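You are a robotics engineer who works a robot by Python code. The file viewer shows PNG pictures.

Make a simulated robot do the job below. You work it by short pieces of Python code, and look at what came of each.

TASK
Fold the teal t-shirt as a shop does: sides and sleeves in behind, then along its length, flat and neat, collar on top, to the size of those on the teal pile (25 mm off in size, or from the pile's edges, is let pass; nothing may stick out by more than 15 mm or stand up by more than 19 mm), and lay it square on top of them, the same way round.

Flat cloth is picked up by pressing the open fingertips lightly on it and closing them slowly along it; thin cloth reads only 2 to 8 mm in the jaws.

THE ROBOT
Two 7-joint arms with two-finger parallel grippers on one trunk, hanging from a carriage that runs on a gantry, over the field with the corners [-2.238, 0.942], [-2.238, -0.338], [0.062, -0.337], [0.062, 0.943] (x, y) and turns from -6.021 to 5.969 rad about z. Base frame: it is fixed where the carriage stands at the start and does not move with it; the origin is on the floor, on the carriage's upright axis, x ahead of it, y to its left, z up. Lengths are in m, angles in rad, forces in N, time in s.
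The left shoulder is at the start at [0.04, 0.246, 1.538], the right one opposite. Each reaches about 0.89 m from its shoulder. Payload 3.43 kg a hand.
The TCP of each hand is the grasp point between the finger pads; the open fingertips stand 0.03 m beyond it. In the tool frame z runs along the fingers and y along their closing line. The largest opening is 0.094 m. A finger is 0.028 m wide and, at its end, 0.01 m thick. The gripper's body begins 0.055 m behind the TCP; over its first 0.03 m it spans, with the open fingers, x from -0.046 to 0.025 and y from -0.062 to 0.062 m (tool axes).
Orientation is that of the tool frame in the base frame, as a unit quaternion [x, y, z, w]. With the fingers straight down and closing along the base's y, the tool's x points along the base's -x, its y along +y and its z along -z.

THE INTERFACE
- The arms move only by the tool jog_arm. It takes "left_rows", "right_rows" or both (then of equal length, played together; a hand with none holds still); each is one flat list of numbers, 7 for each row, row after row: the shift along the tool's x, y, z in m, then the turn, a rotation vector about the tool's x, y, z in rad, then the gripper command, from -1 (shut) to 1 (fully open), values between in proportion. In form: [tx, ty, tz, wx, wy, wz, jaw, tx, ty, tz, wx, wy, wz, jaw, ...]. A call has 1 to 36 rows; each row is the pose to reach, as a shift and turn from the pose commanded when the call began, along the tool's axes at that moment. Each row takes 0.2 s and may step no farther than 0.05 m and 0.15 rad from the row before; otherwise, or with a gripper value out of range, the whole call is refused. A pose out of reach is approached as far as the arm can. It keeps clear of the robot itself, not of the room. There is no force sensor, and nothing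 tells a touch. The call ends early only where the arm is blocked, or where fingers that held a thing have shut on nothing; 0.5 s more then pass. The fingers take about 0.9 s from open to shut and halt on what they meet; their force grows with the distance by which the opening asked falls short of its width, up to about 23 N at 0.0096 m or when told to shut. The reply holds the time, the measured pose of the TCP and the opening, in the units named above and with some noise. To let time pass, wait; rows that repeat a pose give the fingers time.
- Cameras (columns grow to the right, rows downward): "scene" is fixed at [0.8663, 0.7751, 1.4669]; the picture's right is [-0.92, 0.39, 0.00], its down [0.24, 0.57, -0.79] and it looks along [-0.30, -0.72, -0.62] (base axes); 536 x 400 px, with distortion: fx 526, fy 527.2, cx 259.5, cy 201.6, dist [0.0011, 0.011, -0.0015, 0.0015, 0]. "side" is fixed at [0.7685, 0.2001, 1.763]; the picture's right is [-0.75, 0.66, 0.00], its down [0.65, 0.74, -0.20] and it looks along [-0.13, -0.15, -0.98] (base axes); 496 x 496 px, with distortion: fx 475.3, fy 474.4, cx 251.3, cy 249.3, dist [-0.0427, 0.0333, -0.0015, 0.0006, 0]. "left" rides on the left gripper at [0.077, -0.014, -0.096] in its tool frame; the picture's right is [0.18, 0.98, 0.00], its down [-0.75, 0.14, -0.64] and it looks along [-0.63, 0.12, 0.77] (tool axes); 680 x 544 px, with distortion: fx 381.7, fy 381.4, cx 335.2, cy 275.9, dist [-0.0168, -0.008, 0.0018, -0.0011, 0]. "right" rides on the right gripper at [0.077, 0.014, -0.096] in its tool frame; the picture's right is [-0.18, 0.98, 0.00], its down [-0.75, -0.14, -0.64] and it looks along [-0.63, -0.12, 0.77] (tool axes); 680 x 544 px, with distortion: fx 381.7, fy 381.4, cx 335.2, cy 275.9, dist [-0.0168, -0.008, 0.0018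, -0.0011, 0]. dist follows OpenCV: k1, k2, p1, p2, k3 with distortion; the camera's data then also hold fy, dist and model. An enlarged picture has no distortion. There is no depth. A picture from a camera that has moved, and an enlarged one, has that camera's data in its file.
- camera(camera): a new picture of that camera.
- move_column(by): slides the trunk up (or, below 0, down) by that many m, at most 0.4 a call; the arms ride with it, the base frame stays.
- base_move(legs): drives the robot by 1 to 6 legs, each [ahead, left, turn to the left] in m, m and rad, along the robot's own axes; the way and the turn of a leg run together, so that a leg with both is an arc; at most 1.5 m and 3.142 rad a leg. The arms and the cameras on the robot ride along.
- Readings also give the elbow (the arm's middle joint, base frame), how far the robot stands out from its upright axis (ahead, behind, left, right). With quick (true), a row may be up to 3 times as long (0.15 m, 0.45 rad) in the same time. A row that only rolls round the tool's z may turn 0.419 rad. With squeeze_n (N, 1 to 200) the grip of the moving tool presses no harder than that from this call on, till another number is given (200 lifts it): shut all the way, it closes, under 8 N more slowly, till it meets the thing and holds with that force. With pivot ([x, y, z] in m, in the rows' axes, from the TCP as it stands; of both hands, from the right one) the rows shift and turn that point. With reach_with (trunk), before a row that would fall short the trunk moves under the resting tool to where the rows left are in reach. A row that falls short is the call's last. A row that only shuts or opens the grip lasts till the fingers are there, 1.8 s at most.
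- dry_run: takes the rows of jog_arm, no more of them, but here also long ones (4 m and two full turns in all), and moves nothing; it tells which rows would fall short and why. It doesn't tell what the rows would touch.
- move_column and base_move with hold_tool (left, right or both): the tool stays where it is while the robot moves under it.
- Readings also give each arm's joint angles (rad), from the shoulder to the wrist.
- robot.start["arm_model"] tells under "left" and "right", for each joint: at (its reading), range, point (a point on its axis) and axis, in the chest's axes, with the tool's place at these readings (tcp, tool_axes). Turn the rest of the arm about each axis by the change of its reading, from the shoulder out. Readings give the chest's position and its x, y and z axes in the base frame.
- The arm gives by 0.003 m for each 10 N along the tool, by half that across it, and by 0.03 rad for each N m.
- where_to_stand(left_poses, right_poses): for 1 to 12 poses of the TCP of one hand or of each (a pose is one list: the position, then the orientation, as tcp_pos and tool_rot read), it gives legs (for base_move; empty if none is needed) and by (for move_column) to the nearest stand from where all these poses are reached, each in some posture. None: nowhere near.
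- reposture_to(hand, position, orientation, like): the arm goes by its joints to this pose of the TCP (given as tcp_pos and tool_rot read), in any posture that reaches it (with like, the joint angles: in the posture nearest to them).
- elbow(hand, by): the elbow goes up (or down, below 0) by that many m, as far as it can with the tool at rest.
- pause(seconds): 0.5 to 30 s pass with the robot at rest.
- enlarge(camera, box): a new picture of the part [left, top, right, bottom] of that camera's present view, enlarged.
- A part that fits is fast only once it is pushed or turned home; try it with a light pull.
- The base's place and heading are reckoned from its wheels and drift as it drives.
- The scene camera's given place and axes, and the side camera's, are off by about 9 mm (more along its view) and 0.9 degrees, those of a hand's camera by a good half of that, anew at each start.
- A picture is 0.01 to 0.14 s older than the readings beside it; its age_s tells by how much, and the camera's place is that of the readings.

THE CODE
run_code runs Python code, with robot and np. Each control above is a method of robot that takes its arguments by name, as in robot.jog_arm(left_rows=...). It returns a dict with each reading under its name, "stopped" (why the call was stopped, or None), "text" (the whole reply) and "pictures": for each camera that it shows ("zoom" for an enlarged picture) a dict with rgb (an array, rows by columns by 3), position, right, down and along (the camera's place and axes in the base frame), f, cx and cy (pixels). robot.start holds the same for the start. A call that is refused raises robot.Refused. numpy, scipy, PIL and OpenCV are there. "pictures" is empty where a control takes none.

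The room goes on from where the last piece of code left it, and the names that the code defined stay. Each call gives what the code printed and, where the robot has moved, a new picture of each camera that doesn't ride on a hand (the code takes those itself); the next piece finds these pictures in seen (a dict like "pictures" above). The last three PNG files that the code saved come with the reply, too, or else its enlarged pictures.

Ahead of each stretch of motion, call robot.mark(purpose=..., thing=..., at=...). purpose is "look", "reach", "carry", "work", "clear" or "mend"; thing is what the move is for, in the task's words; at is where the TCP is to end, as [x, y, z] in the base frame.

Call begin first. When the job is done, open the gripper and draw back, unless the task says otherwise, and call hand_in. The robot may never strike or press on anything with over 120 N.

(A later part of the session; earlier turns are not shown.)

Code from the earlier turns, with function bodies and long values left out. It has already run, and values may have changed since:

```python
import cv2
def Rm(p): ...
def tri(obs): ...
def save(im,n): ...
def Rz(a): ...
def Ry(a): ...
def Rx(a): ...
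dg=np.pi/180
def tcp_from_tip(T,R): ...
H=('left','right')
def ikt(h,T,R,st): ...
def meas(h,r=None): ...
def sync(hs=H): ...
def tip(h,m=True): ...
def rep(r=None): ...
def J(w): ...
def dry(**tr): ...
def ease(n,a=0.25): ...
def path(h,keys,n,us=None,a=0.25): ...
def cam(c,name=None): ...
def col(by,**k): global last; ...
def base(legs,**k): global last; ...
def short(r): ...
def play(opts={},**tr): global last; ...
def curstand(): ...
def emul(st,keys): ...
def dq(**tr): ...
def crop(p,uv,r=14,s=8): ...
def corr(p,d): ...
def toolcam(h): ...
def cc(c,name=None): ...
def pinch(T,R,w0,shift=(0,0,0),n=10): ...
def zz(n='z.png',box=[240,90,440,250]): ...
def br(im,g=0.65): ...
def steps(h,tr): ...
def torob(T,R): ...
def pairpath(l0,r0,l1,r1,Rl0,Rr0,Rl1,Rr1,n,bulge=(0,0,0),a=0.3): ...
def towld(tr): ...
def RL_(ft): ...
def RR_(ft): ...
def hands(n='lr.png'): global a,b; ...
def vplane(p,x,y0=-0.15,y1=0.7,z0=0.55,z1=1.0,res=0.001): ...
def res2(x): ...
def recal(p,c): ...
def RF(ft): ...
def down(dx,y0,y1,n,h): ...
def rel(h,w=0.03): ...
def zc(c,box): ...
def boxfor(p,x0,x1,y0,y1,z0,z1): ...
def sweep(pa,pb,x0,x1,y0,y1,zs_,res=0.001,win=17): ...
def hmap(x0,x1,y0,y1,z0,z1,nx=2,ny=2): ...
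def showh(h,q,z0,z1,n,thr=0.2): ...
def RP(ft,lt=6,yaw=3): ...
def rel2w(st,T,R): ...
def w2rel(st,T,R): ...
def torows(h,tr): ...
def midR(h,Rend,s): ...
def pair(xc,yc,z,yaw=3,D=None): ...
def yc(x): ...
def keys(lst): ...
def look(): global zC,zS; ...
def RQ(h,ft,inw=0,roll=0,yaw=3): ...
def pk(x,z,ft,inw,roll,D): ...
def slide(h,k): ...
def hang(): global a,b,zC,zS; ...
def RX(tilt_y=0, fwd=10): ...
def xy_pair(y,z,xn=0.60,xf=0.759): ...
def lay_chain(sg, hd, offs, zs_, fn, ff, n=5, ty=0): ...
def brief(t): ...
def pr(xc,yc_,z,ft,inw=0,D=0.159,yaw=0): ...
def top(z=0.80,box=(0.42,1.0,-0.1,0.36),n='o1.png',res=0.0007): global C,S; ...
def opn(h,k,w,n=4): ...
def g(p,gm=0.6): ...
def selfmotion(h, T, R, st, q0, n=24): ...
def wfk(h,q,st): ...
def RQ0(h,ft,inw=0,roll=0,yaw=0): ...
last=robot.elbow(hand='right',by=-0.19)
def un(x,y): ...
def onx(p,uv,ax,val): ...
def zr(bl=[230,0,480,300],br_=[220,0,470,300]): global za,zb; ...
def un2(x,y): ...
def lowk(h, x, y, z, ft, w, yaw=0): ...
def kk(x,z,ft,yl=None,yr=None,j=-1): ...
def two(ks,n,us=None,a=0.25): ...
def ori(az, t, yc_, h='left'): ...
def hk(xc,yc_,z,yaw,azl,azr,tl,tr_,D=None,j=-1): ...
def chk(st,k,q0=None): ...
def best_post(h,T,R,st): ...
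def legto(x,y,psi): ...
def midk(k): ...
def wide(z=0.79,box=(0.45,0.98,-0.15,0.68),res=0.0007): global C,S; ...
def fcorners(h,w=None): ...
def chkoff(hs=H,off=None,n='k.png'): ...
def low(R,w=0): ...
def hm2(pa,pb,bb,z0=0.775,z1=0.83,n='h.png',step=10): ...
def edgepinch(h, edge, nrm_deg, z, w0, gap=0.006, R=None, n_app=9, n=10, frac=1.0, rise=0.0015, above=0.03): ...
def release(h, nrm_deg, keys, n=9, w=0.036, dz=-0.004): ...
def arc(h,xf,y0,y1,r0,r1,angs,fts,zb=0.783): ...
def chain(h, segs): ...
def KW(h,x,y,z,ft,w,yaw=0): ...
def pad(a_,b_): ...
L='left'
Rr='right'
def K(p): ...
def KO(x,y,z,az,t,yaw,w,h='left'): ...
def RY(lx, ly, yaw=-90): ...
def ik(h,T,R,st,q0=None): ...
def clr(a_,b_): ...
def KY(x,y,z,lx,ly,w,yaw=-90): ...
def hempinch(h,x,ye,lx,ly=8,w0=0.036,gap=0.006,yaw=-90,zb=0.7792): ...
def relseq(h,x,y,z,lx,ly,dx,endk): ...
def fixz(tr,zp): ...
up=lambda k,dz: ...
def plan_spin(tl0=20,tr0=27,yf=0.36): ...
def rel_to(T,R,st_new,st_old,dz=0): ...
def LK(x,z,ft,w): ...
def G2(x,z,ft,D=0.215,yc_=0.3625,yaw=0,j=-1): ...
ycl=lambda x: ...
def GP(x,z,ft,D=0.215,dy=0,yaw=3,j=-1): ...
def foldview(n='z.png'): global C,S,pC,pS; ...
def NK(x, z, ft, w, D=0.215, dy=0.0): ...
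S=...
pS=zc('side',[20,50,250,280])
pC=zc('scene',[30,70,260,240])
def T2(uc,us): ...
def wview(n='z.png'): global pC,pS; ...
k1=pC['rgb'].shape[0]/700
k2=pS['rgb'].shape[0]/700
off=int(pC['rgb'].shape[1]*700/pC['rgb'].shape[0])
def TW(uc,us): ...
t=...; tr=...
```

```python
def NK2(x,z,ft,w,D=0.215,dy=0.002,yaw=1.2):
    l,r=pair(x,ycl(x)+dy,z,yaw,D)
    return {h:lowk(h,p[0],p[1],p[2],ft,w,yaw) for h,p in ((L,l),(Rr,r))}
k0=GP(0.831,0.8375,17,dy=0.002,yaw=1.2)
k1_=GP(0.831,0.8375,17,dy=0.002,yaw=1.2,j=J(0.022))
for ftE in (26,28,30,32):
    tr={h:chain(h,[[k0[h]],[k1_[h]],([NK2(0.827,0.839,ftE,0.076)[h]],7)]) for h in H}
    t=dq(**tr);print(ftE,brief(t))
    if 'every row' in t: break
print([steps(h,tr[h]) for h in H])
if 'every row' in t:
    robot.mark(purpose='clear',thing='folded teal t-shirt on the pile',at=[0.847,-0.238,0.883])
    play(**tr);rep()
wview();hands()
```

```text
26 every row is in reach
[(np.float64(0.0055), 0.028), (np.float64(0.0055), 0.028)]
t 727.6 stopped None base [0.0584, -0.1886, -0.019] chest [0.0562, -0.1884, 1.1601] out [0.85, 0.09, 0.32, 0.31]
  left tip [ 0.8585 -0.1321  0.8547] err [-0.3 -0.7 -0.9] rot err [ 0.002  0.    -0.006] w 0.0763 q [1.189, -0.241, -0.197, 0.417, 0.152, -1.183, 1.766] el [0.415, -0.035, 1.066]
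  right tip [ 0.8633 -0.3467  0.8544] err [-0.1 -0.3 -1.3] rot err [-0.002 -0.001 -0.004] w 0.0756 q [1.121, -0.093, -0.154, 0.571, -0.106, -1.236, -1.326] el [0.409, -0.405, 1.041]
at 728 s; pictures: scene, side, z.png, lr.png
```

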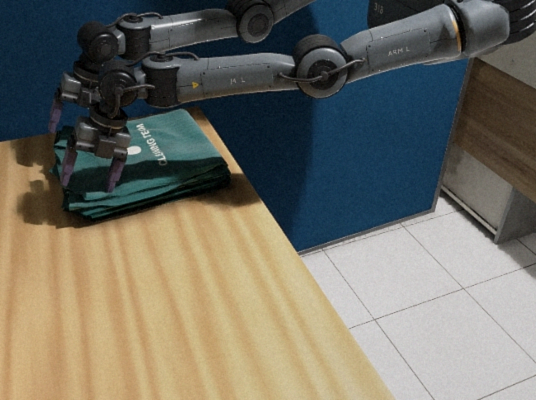

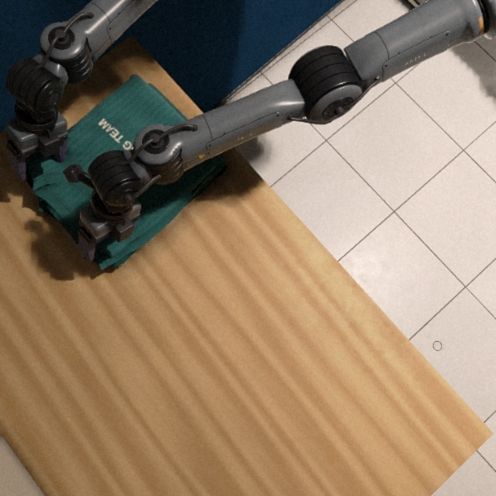

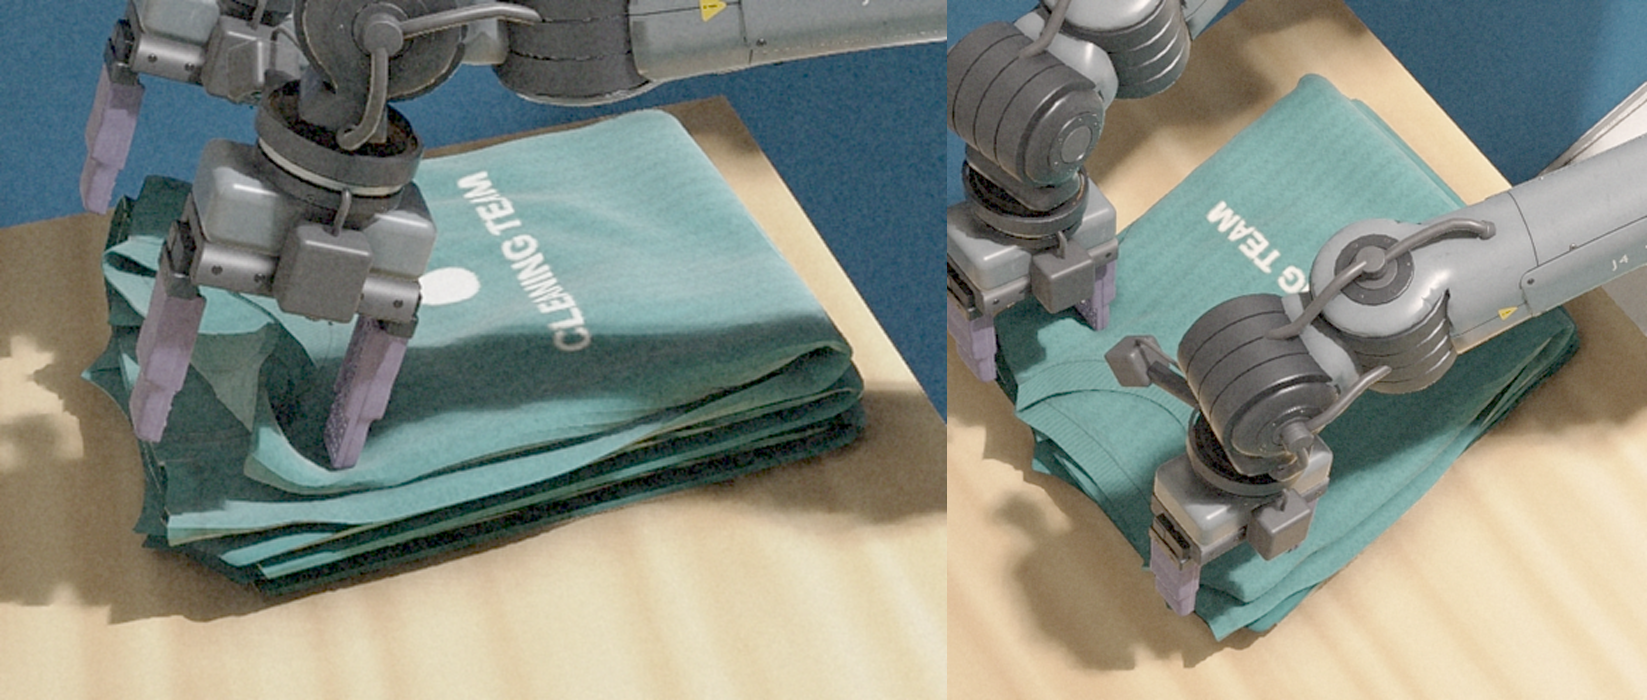

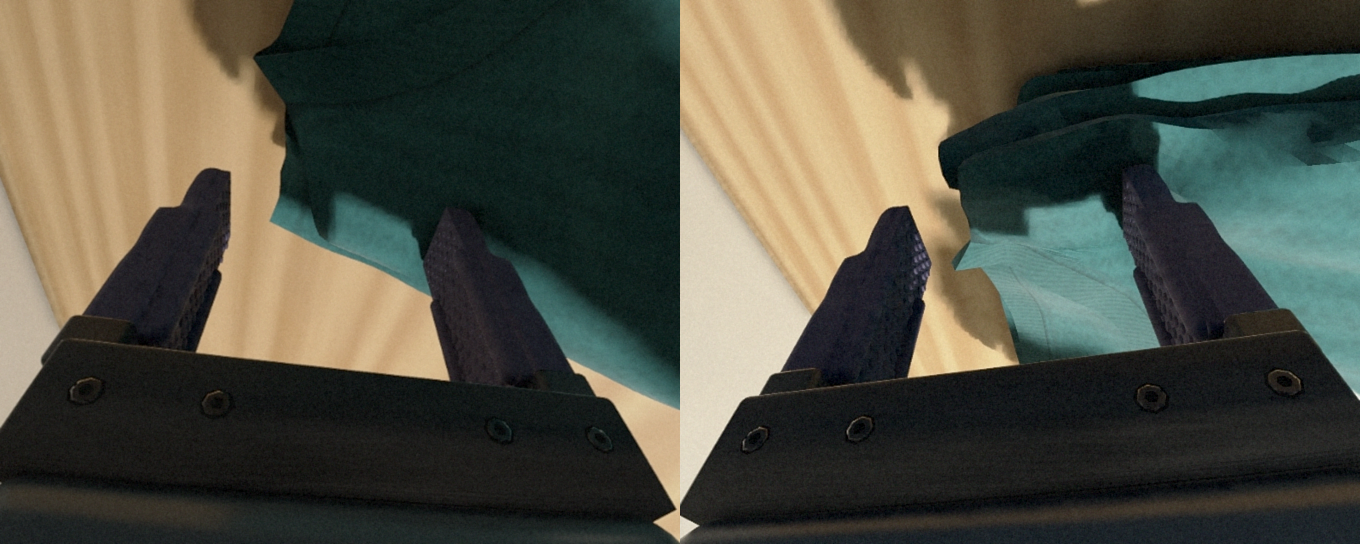

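```python
tr={h:chain(h,[([NK2(0.829,0.862,28,0.076)[h],NK2(0.826,0.905,31,0.076)[h]],6)]) for h in H}
t=dq(**tr);print(brief(t))
if 'every row' in t:
    robot.mark(purpose='clear',thing='folded teal t-shirt on the pile',at=[0.843,-0.238,0.95])
    play(**tr);rep()
wview();hands()
pE=zc('scene',[35,120,135,235]);pF=zc('side',[15,160,155,285])
a=g(pE,0.5);b=g(pF,0.5)
save(np.hstack([cv2.resize(a,(int(a.shape[1]*750/a.shape[0]),750),interpolation=cv2.INTER_CUBIC),cv2.resize(b,(int(b.shape[1]*750/b.shape[0]),750),interpolation=cv2.INTER_CUBIC)]),'e.png');print(a.shape,b.shape)
```

```text
every row is in reach
t 729.9 stopped None base [0.0584, -0.1886, -0.019] chest [0.0564, -0.1883, 1.1601] out [0.85, 0.09, 0.31, 0.31]
  left tip [ 0.8562 -0.1324  0.9244] err [-0.2 -0.9 -0.2] rot err [ 0.003 -0.001 -0.007] w 0.0763 q [1.098, -0.213, -0.267, 0.759, 0.239, -1.351, 1.702] el [0.406, -0.028, 1.037]
  right tip [ 0.8614 -0.3471  0.9237] err [ 0.5 -0.5 -0.9] rot err [-0.004 -0.002 -0.001] w 0.0756 q [1.063, -0.075, -0.155, 0.848, -0.14, -1.368, -1.295] el [0.402, -0.411, 1.023]
(396, 536, 3) (496, 496, 3)
at 730 s; pictures: scene, side, z.png, lr.png, e.png
```

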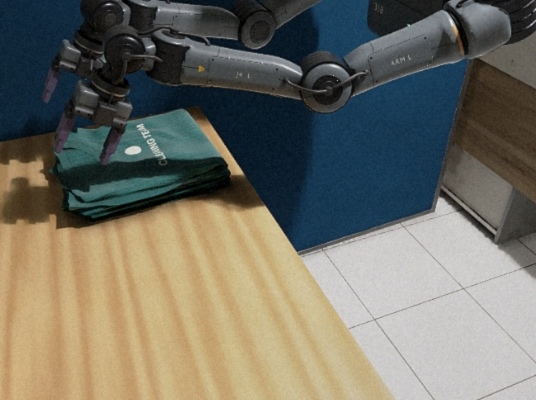

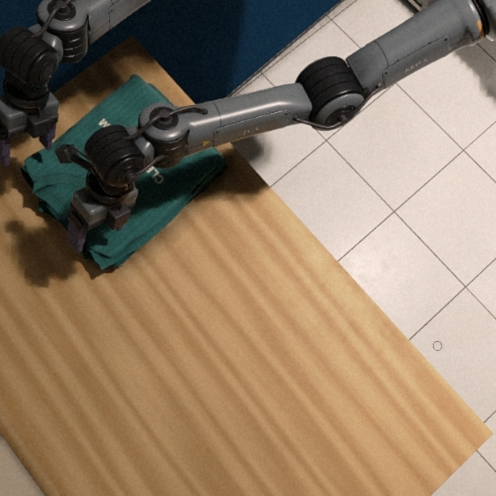

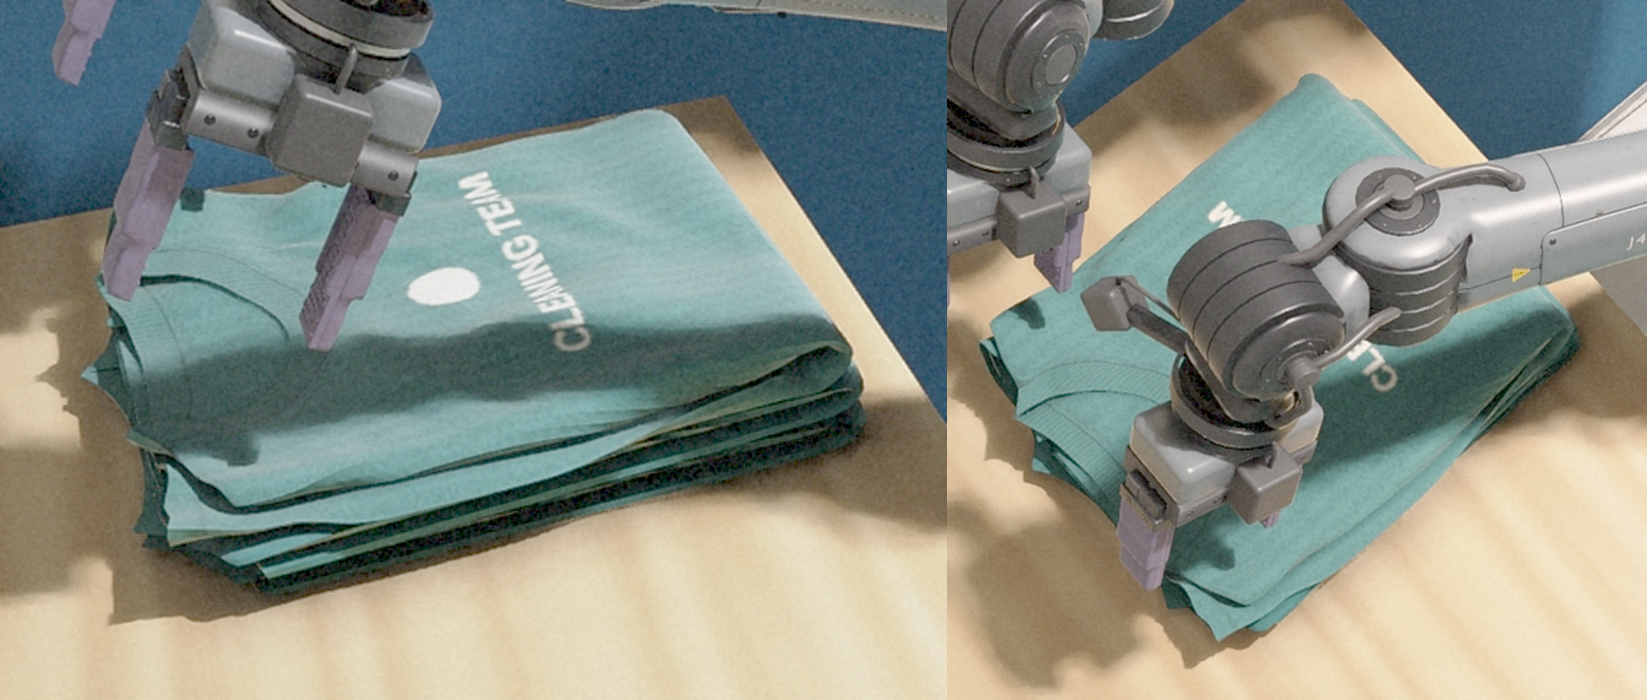

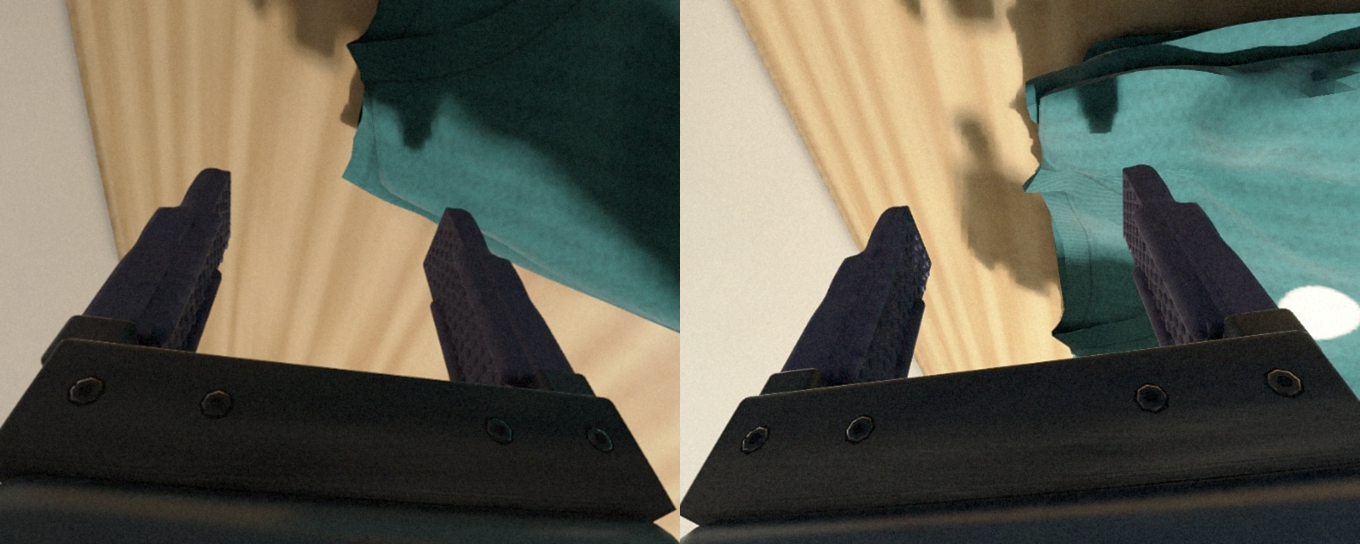

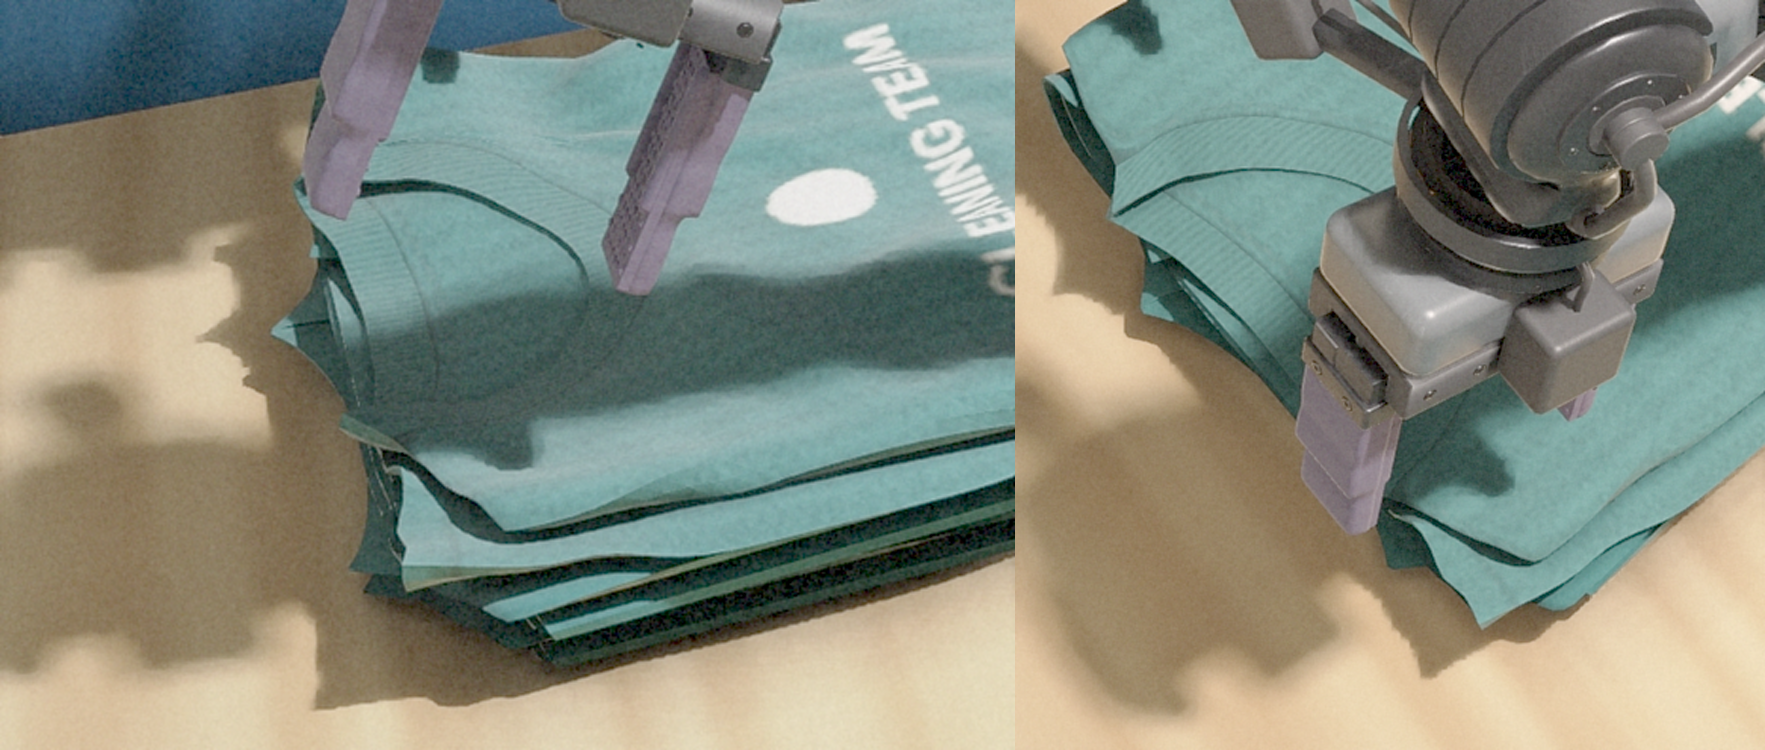

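```python
kE=396/750;kF=496/750
def TE(uc,us):
    X,e=tri([(pE,np.array(uc)*kE),(pF,(np.array(us)-[1015,0])*kF)]);return X.round(4),np.round(e,4)
print('L hem',TE((404,587),(1482,627)))
print('L shoulder',TE((507,530),(1535,563)))
print('L collar',TE((340,428),(1385,500)))
print('R collar',TE((296,182),(1110,217)))
print('hem mid',TE((312,257),(1143,247)))
print('pile Lsh',TE((552,637),(1560,610)))
pL=cc('left');pR=cc('right')
def TR(ur,us):
    X,e=tri([(pR,np.array(ur)-[680,0]),(pF,(np.array(us)-[1015,0])*kF)]);return X.round(4),np.round(e,4)
print('R collar',TR((1023,190),(1110,217)));print('R shoulder',TR((1040,97),(1063,43)));print('R hem',TR((1027,82),(1047,78)))
def TL(ul,uc):
    X,e=tri([(pL,np.array(ul)),(pE,np.array(uc)*kE)]);return X.round(4),np.round(e,4)
print('L hem',TL((342,178),(404,587)),'L collar',TL((346,46),(340,428)),'L sh',TL((385,187),(507,530)))
pa=zc('left',[280,0,560,280]);pb=zc('right',[300,0,680,300])
a=g(pa,0.5);b=g(pb,0.6)
save(np.hstack([cv2.resize(a,(int(a.shape[1]*700/a.shape[0]),700)),cv2.resize(b,(int(b.shape[1]*700/b.shape[0]),700))]),'e2.png')
```

```text
L hem (array([ 0.901 , -0.1069,  0.8224]), array([0.0003, 0.0003]))
L shoulder (array([ 0.8693, -0.1099,  0.8325]), array([0.0002, 0.0002]))
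L collar (array([ 0.9027, -0.1622,  0.8447]), array([0.0066, 0.0066]))
R collar (array([ 0.9091, -0.3184,  0.8439]), array([0.0004, 0.0004]))
hem mid (array([ 0.9107, -0.3158,  0.8156]), array([0.0006, 0.0006]))
pile Lsh (array([ 0.8704, -0.0988,  0.7994]), array([0.0067, 0.0067]))
R collar (array([ 0.9079, -0.3144,  0.8505]), array([0.0006, 0.0006]))
R shoulder (array([ 0.8791, -0.3731,  0.8667]), array([0.0003, 0.0003]))
R hem (array([ 0.894 , -0.3752,  0.8514]), array([0.0002, 0.0002]))
L hem (array([ 0.9013, -0.0994,  0.8281]), array([0.0003, 0.0003])) L collar (array([ 0.9102, -0.174 ,  0.8385]), array([0.0005, 0.0005])) L sh (array([ 0.8696, -0.1086,  0.8337]), array([0.0006, 0.0006]))
at 730 s; pictures: e2.png
```

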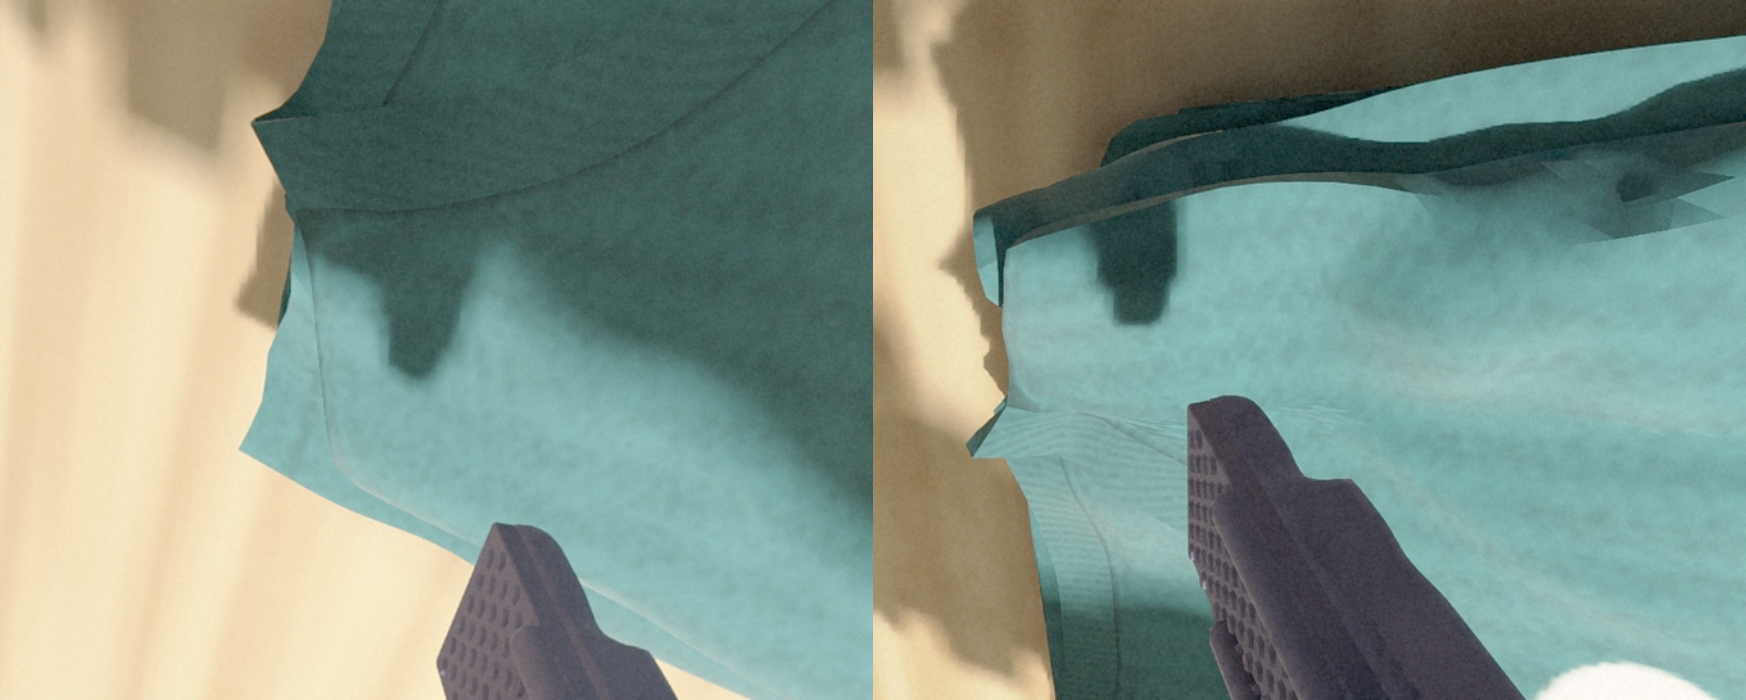

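```python
pa=zc('side',[15,135,85,205]);pb=zc('scene',[45,115,135,182]);pc=zc('right',[330,10,560,194])
a=cv2.resize(g(pa,0.55),(700,700),interpolation=cv2.INTER_CUBIC);b=g(pb,0.55);b=cv2.resize(b,(int(b.shape[1]*700/b.shape[0]),700),interpolation=cv2.INTER_CUBIC)
save(np.hstack([a,b]),'a.png')
pd=zc('right',[450,0,680,184])
save(np.hstack([g(pc,0.45),g(pd,0.45)]),'b.png')
```

```text
at 730 s; pictures: a.png, b.png
```

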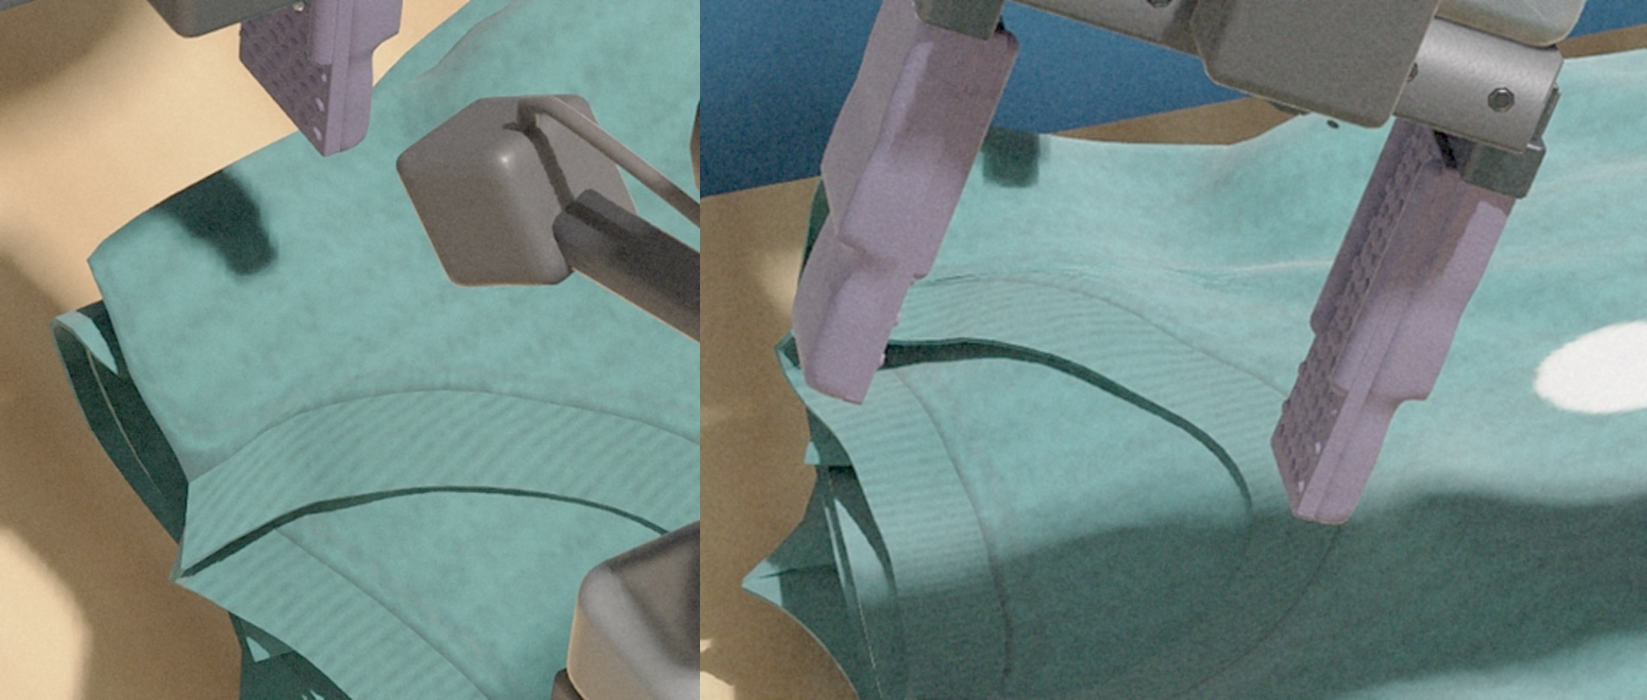

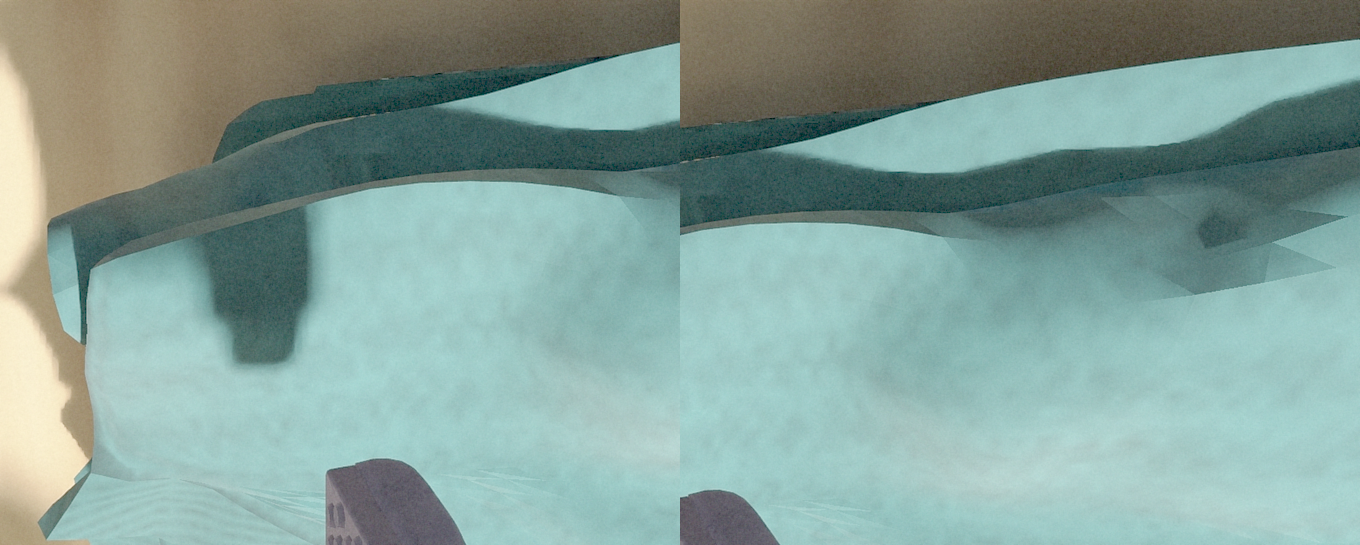

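```python
ka=496/700
def TA(us,ur,p=pc):
    X,e=tri([(pa,np.array(us)*ka),(p,np.array(ur))]);return X.round(4),np.round(e,4)
print('hem top',TA((56,319),(48,222)))
print('curl inner',TA((120,376),(82,345)))
print('shoulder',TA((90,262),(92,268)))
print('neck seam',TA((188,484),(92,472)))
print('collar',TA((172,578),(38,524)))
print('shadow tip',TA((243,275),(236,361)),TA((276,258),(291,361)))
bb=(0.76,0.92,-0.41,-0.28)
pa2=zc('side',boxfor(S,*bb,0.81,0.87));pr2=zc('right',[330,10,680,290])
h,q=hm2(pa2,pr2,bb,0.80,0.88)
```

```text
hem top (array([ 0.8946, -0.3754,  0.8519]), array([0.0002, 0.0002]))
curl inner (array([ 0.891 , -0.3556,  0.8531]), array([0.0009, 0.0009]))
shoulder (array([ 0.88  , -0.3723,  0.8652]), array([0.0006, 0.0006]))
neck seam (array([ 0.8944, -0.3294,  0.8498]), array([0.001, 0.001]))
collar (array([ 0.9091, -0.3158,  0.849 ]), array([0.0005, 0.0005]))
shadow tip (array([ 0.8594, -0.3552,  0.857 ]), array([0., 0.])) (array([ 0.8517, -0.3548,  0.8548]), array([0.0007, 0.0007]))
   y: -285 -295 -305 -315 -325 -335 -345 -355 -365 -375 -385 -395 -405
0.917   51   52  nan   38   36   33  nan  nan  nan  nan   60   59  nan
0.911   43   54  nan   38   36   56   57   42   67   64   62   60  nan
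0.905   55   55   56   38   37   57   59   68   70   65   63   61  nan
0.899   55   55   56   78   79   57   66   66   73   94   91  nan  nan
0.893   56   56  nan  nan  nan   64   67   72   74   95   90  nan   78
0.887  nan  nan  nan  nan  nan   64   66   73   74   96   92  nan   81
0.881  nan  nan  nan   51   51  nan   37   74   87   97   78   37   76
0.875  nan  nan  nan   51   51  nan   37   79   80   80   77   37   75
0.869   71  nan  nan   50   71   72   59   78   81   80   77   75   74
0.863   71  nan  nan  nan   71   72   59   78   81   81   94   92   73
0.857  nan  nan  nan  nan   71   71   76   77   80   81   60   74   73
0.851   62  nan  nan  nan  nan  nan   77   77   78   79   59   74   80
0.845   62  nan   21   21  nan  nan   79   78   78   79  nan   80   80
0.839   47   84   21   21   48  nan  nan   80   79   79  nan   79   79
0.833   36   84   21   46   48  nan  nan  nan  nan  nan  nan   79   79
0.827  nan  nan   97   97   28  nan   36  nan  nan   42   42   79   79
0.821   96  nan   98   98   97   34   35  nan  nan   42   42  nan  nan
0.815   96  nan  100   98   97   33   34  nan  nan   42   60   48  nan
0.809  nan  nan   52   59   58  nan   89   89   61   42   61   59  nan
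0.803  nan  nan   53   56   57   89   89   89   61   62   62   34   77
0.797  nan  nan   86   90   55   88   89   89   60   61   62   34   78
0.791   70   79   84   89  nan  nan   87   87   60   61   62   36   83
0.785   70   77   83  nan  nan  nan  nan   60   60   61   61   85   85
0.779   73   75  nan  nan  nan  nan   29   60   60   25   60   40   86
0.773  nan  nan  nan  nan  nan   85   85   84  nan   25   24   40   87
0.767   60  nan  nan   38   65   65   84   84  nan   25   24   41  nan
0.761   61   32  nan   38   66   65   84   36  nan  nan  nan  nan  nan
at 730 s; pictures: 1350_zoom.png, 1351_zoom.png
```

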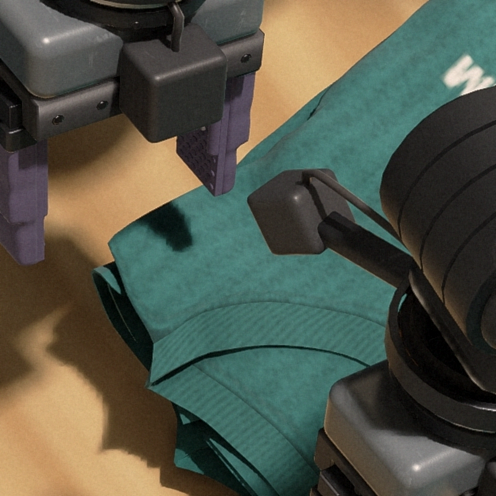

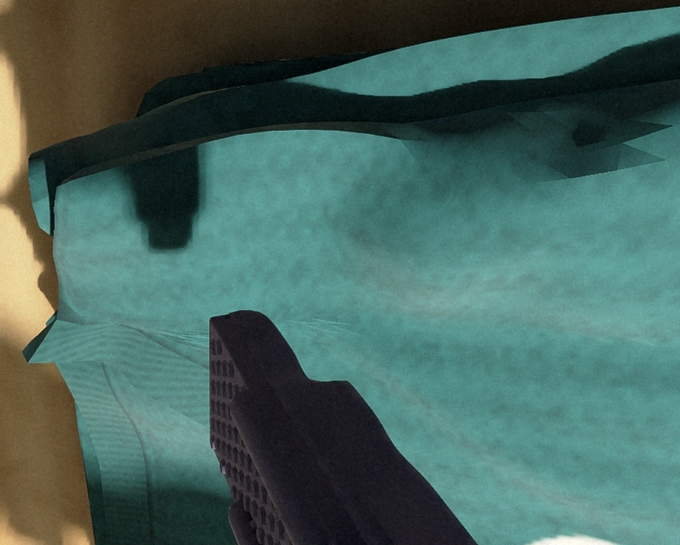

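```python
def CK(h,x,y,z,ft,w=0.012,yaw=1.2):
    # key given by the outer edge of the near fingertip (the edge that touches)
    up=Rz(yaw*dg)@np.array([np.cos(ft*dg),0,np.sin(ft*dg)]);p=np.array([x,y,z])+0.01*up
    return lowk(h,p[0],p[1],p[2],ft,w,yaw)
def cpt(h):
    P,R=meas(h);T=P+0.03*R[:,2];u=R[:,1]*np.sign(R[2,1]);return (T-u*(last[h+'_grip_width']/2+0.01)).round(4)
tr={L:path(L,[CK(L,0.840,-0.131,0.862,32,0.014),CK(L,0.840,-0.131,0.831,32,0.014)],9,[0.6,1]),
    Rr:path(Rr,[CK(Rr,0.850,-0.359,0.876,32,0.014),CK(Rr,0.853,-0.360,0.835,32,0.014)],9,[0.55,1])}
t=dq(**tr);print(brief(t),[steps(h,tr[h]) for h in H])
def eview(n='e.png'):
    global pE,pF
    pE=zc('scene',[35,120,135,235]);pF=zc('side',[15,140,155,285])
    a=g(pE,0.5);b=g(pF,0.5)
    save(np.hstack([cv2.resize(a,(int(a.shape[1]*750/a.shape[0]),750),interpolation=cv2.INTER_CUBIC),cv2.resize(b,(int(b.shape[1]*750/b.shape[0]),750),interpolation=cv2.INTER_CUBIC)]),n)
if 'every row' in t:
    robot.mark(purpose='work',thing='shoulders of the folded teal t-shirt, smoothed flat',at=[0.838,-0.131,0.865])
    play(**tr);rep();print(cpt(L),cpt(Rr))
eview();hands()
```

```text
every row is in reach [(np.float64(0.0129), 0.004), (np.float64(0.013), 0.004)]
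t 732.6 stopped None base [0.0584, -0.1887, -0.019] chest [0.0563, -0.1885, 1.1601] out [0.83, 0.09, 0.31, 0.31]
  left tip [ 0.8543 -0.1315  0.8395] err [-0.1 -0.8 -0.6] rot err [ 0.002 -0.    -0.009] w 0.0158 q [1.002, -0.202, -0.281, 0.695, 0.192, -1.176, 1.759] el [0.394, -0.025, 1.007]
  right tip [ 0.8672 -0.3608  0.8427] err [-0.2 -1.1 -1.4] rot err [ 0.    -0.    -0.002] w 0.0162 q [0.998, -0.061, -0.159, 0.735, -0.086, -1.175, -1.354] el [0.393, -0.415, 1.003]
[ 0.8391 -0.1317  0.83  ] [ 0.8519 -0.3611  0.8331]
at 733 s; pictures: scene, side, e.png, lr.png
```

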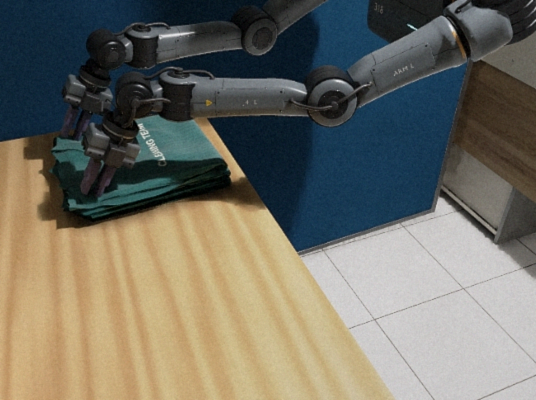

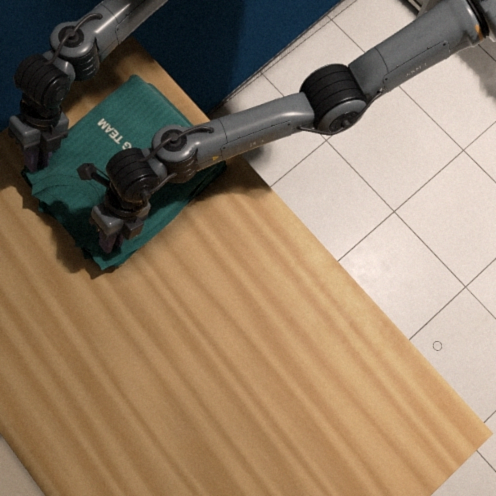

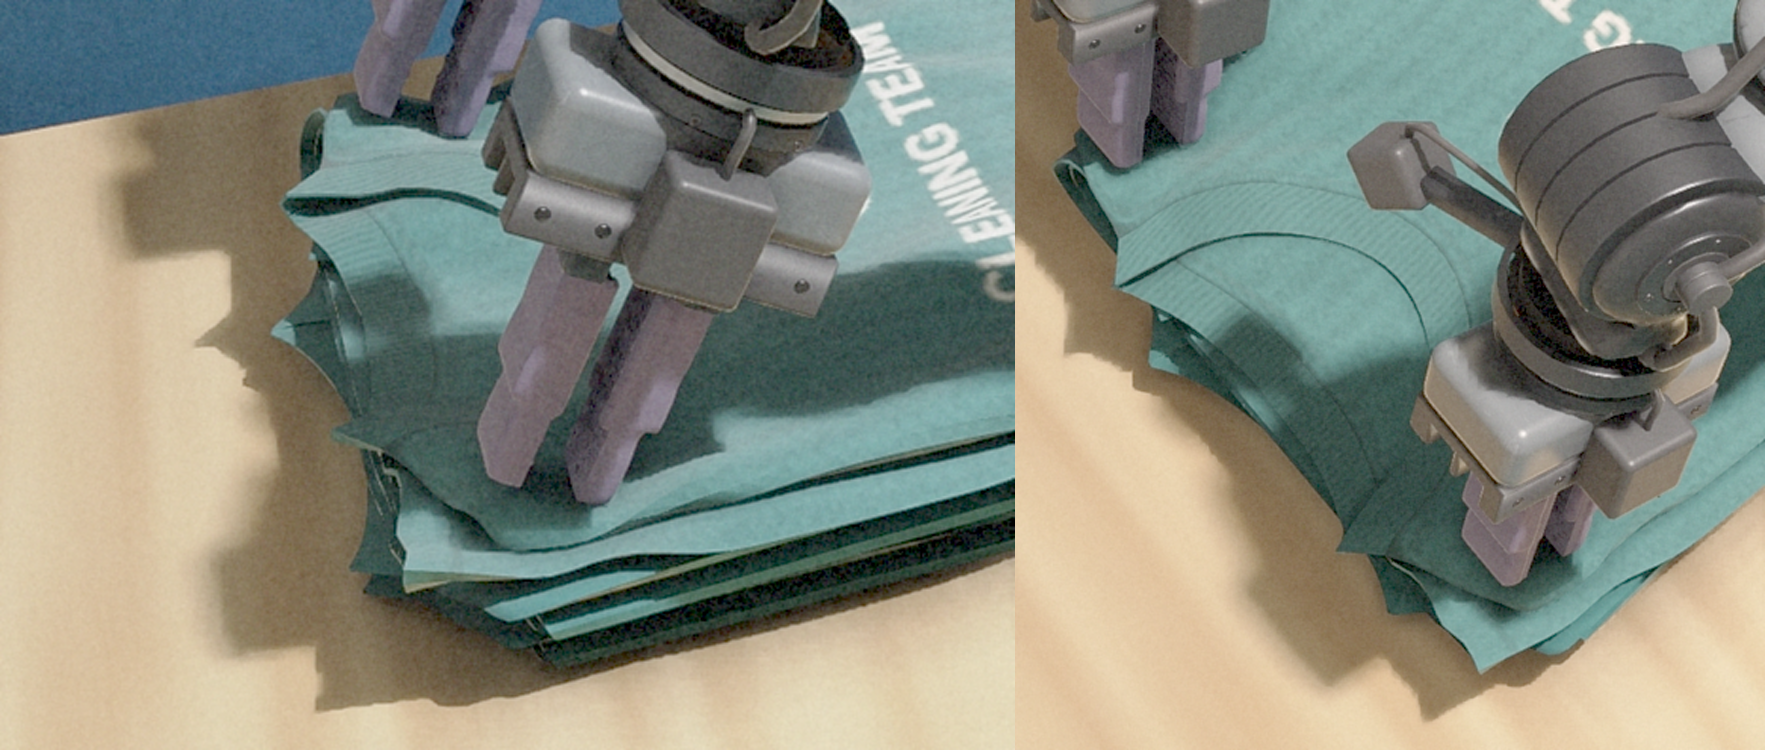

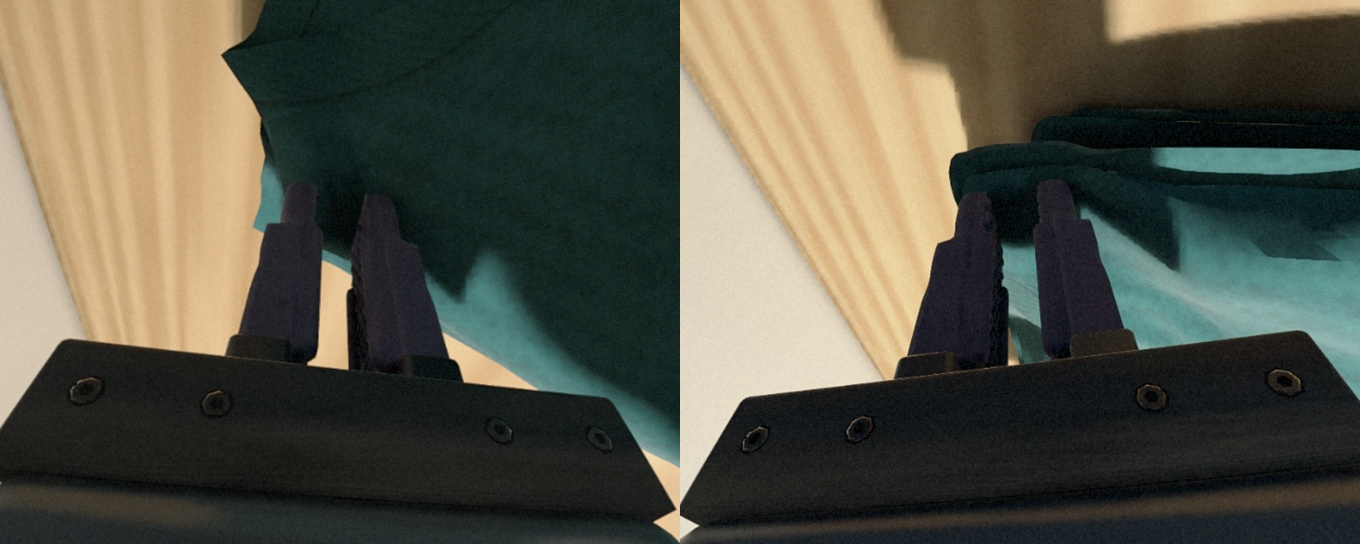

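```python
E0,F0=pE,pF
tr={L:path(L,[CK(L,0.851,-0.130,0.8285,33,0.014)],5),
    Rr:path(Rr,[CK(Rr,0.863,-0.363,0.831,34,0.014)],5)}
t=dq(**tr);print(brief(t))
if 'every row' in t:
    robot.mark(purpose='work',thing='shoulders of the folded teal t-shirt, smoothed forward',at=[0.849,-0.130,0.863])
    play(**tr);rep();print(cpt(L),cpt(Rr))
eview();hands()
```

```text
every row is in reach
t 734.5 stopped None base [0.0584, -0.1886, -0.019] chest [0.0563, -0.1883, 1.1602] out [0.84, 0.09, 0.31, 0.31]
  left tip [ 0.8659 -0.1305  0.8381] err [ 0.7 -0.8  0.4] rot err [ 0.004  0.001 -0.008] w 0.013 q [1.052, -0.213, -0.265, 0.59, 0.176, -1.108, 1.77] el [0.4, -0.028, 1.023]
  right tip [ 0.8773 -0.3632  0.8398] err [ 0.3 -0.4 -0.7] rot err [ 0.     0.002 -0.002] w 0.0133 q [1.019, -0.058, -0.164, 0.681, -0.082, -1.107, -1.356] el [0.396, -0.416, 1.009]
[ 0.8521 -0.1306  0.8292] [ 0.8635 -0.3634  0.8305]
at 736 s; pictures: scene, side, e.png, lr.png
```

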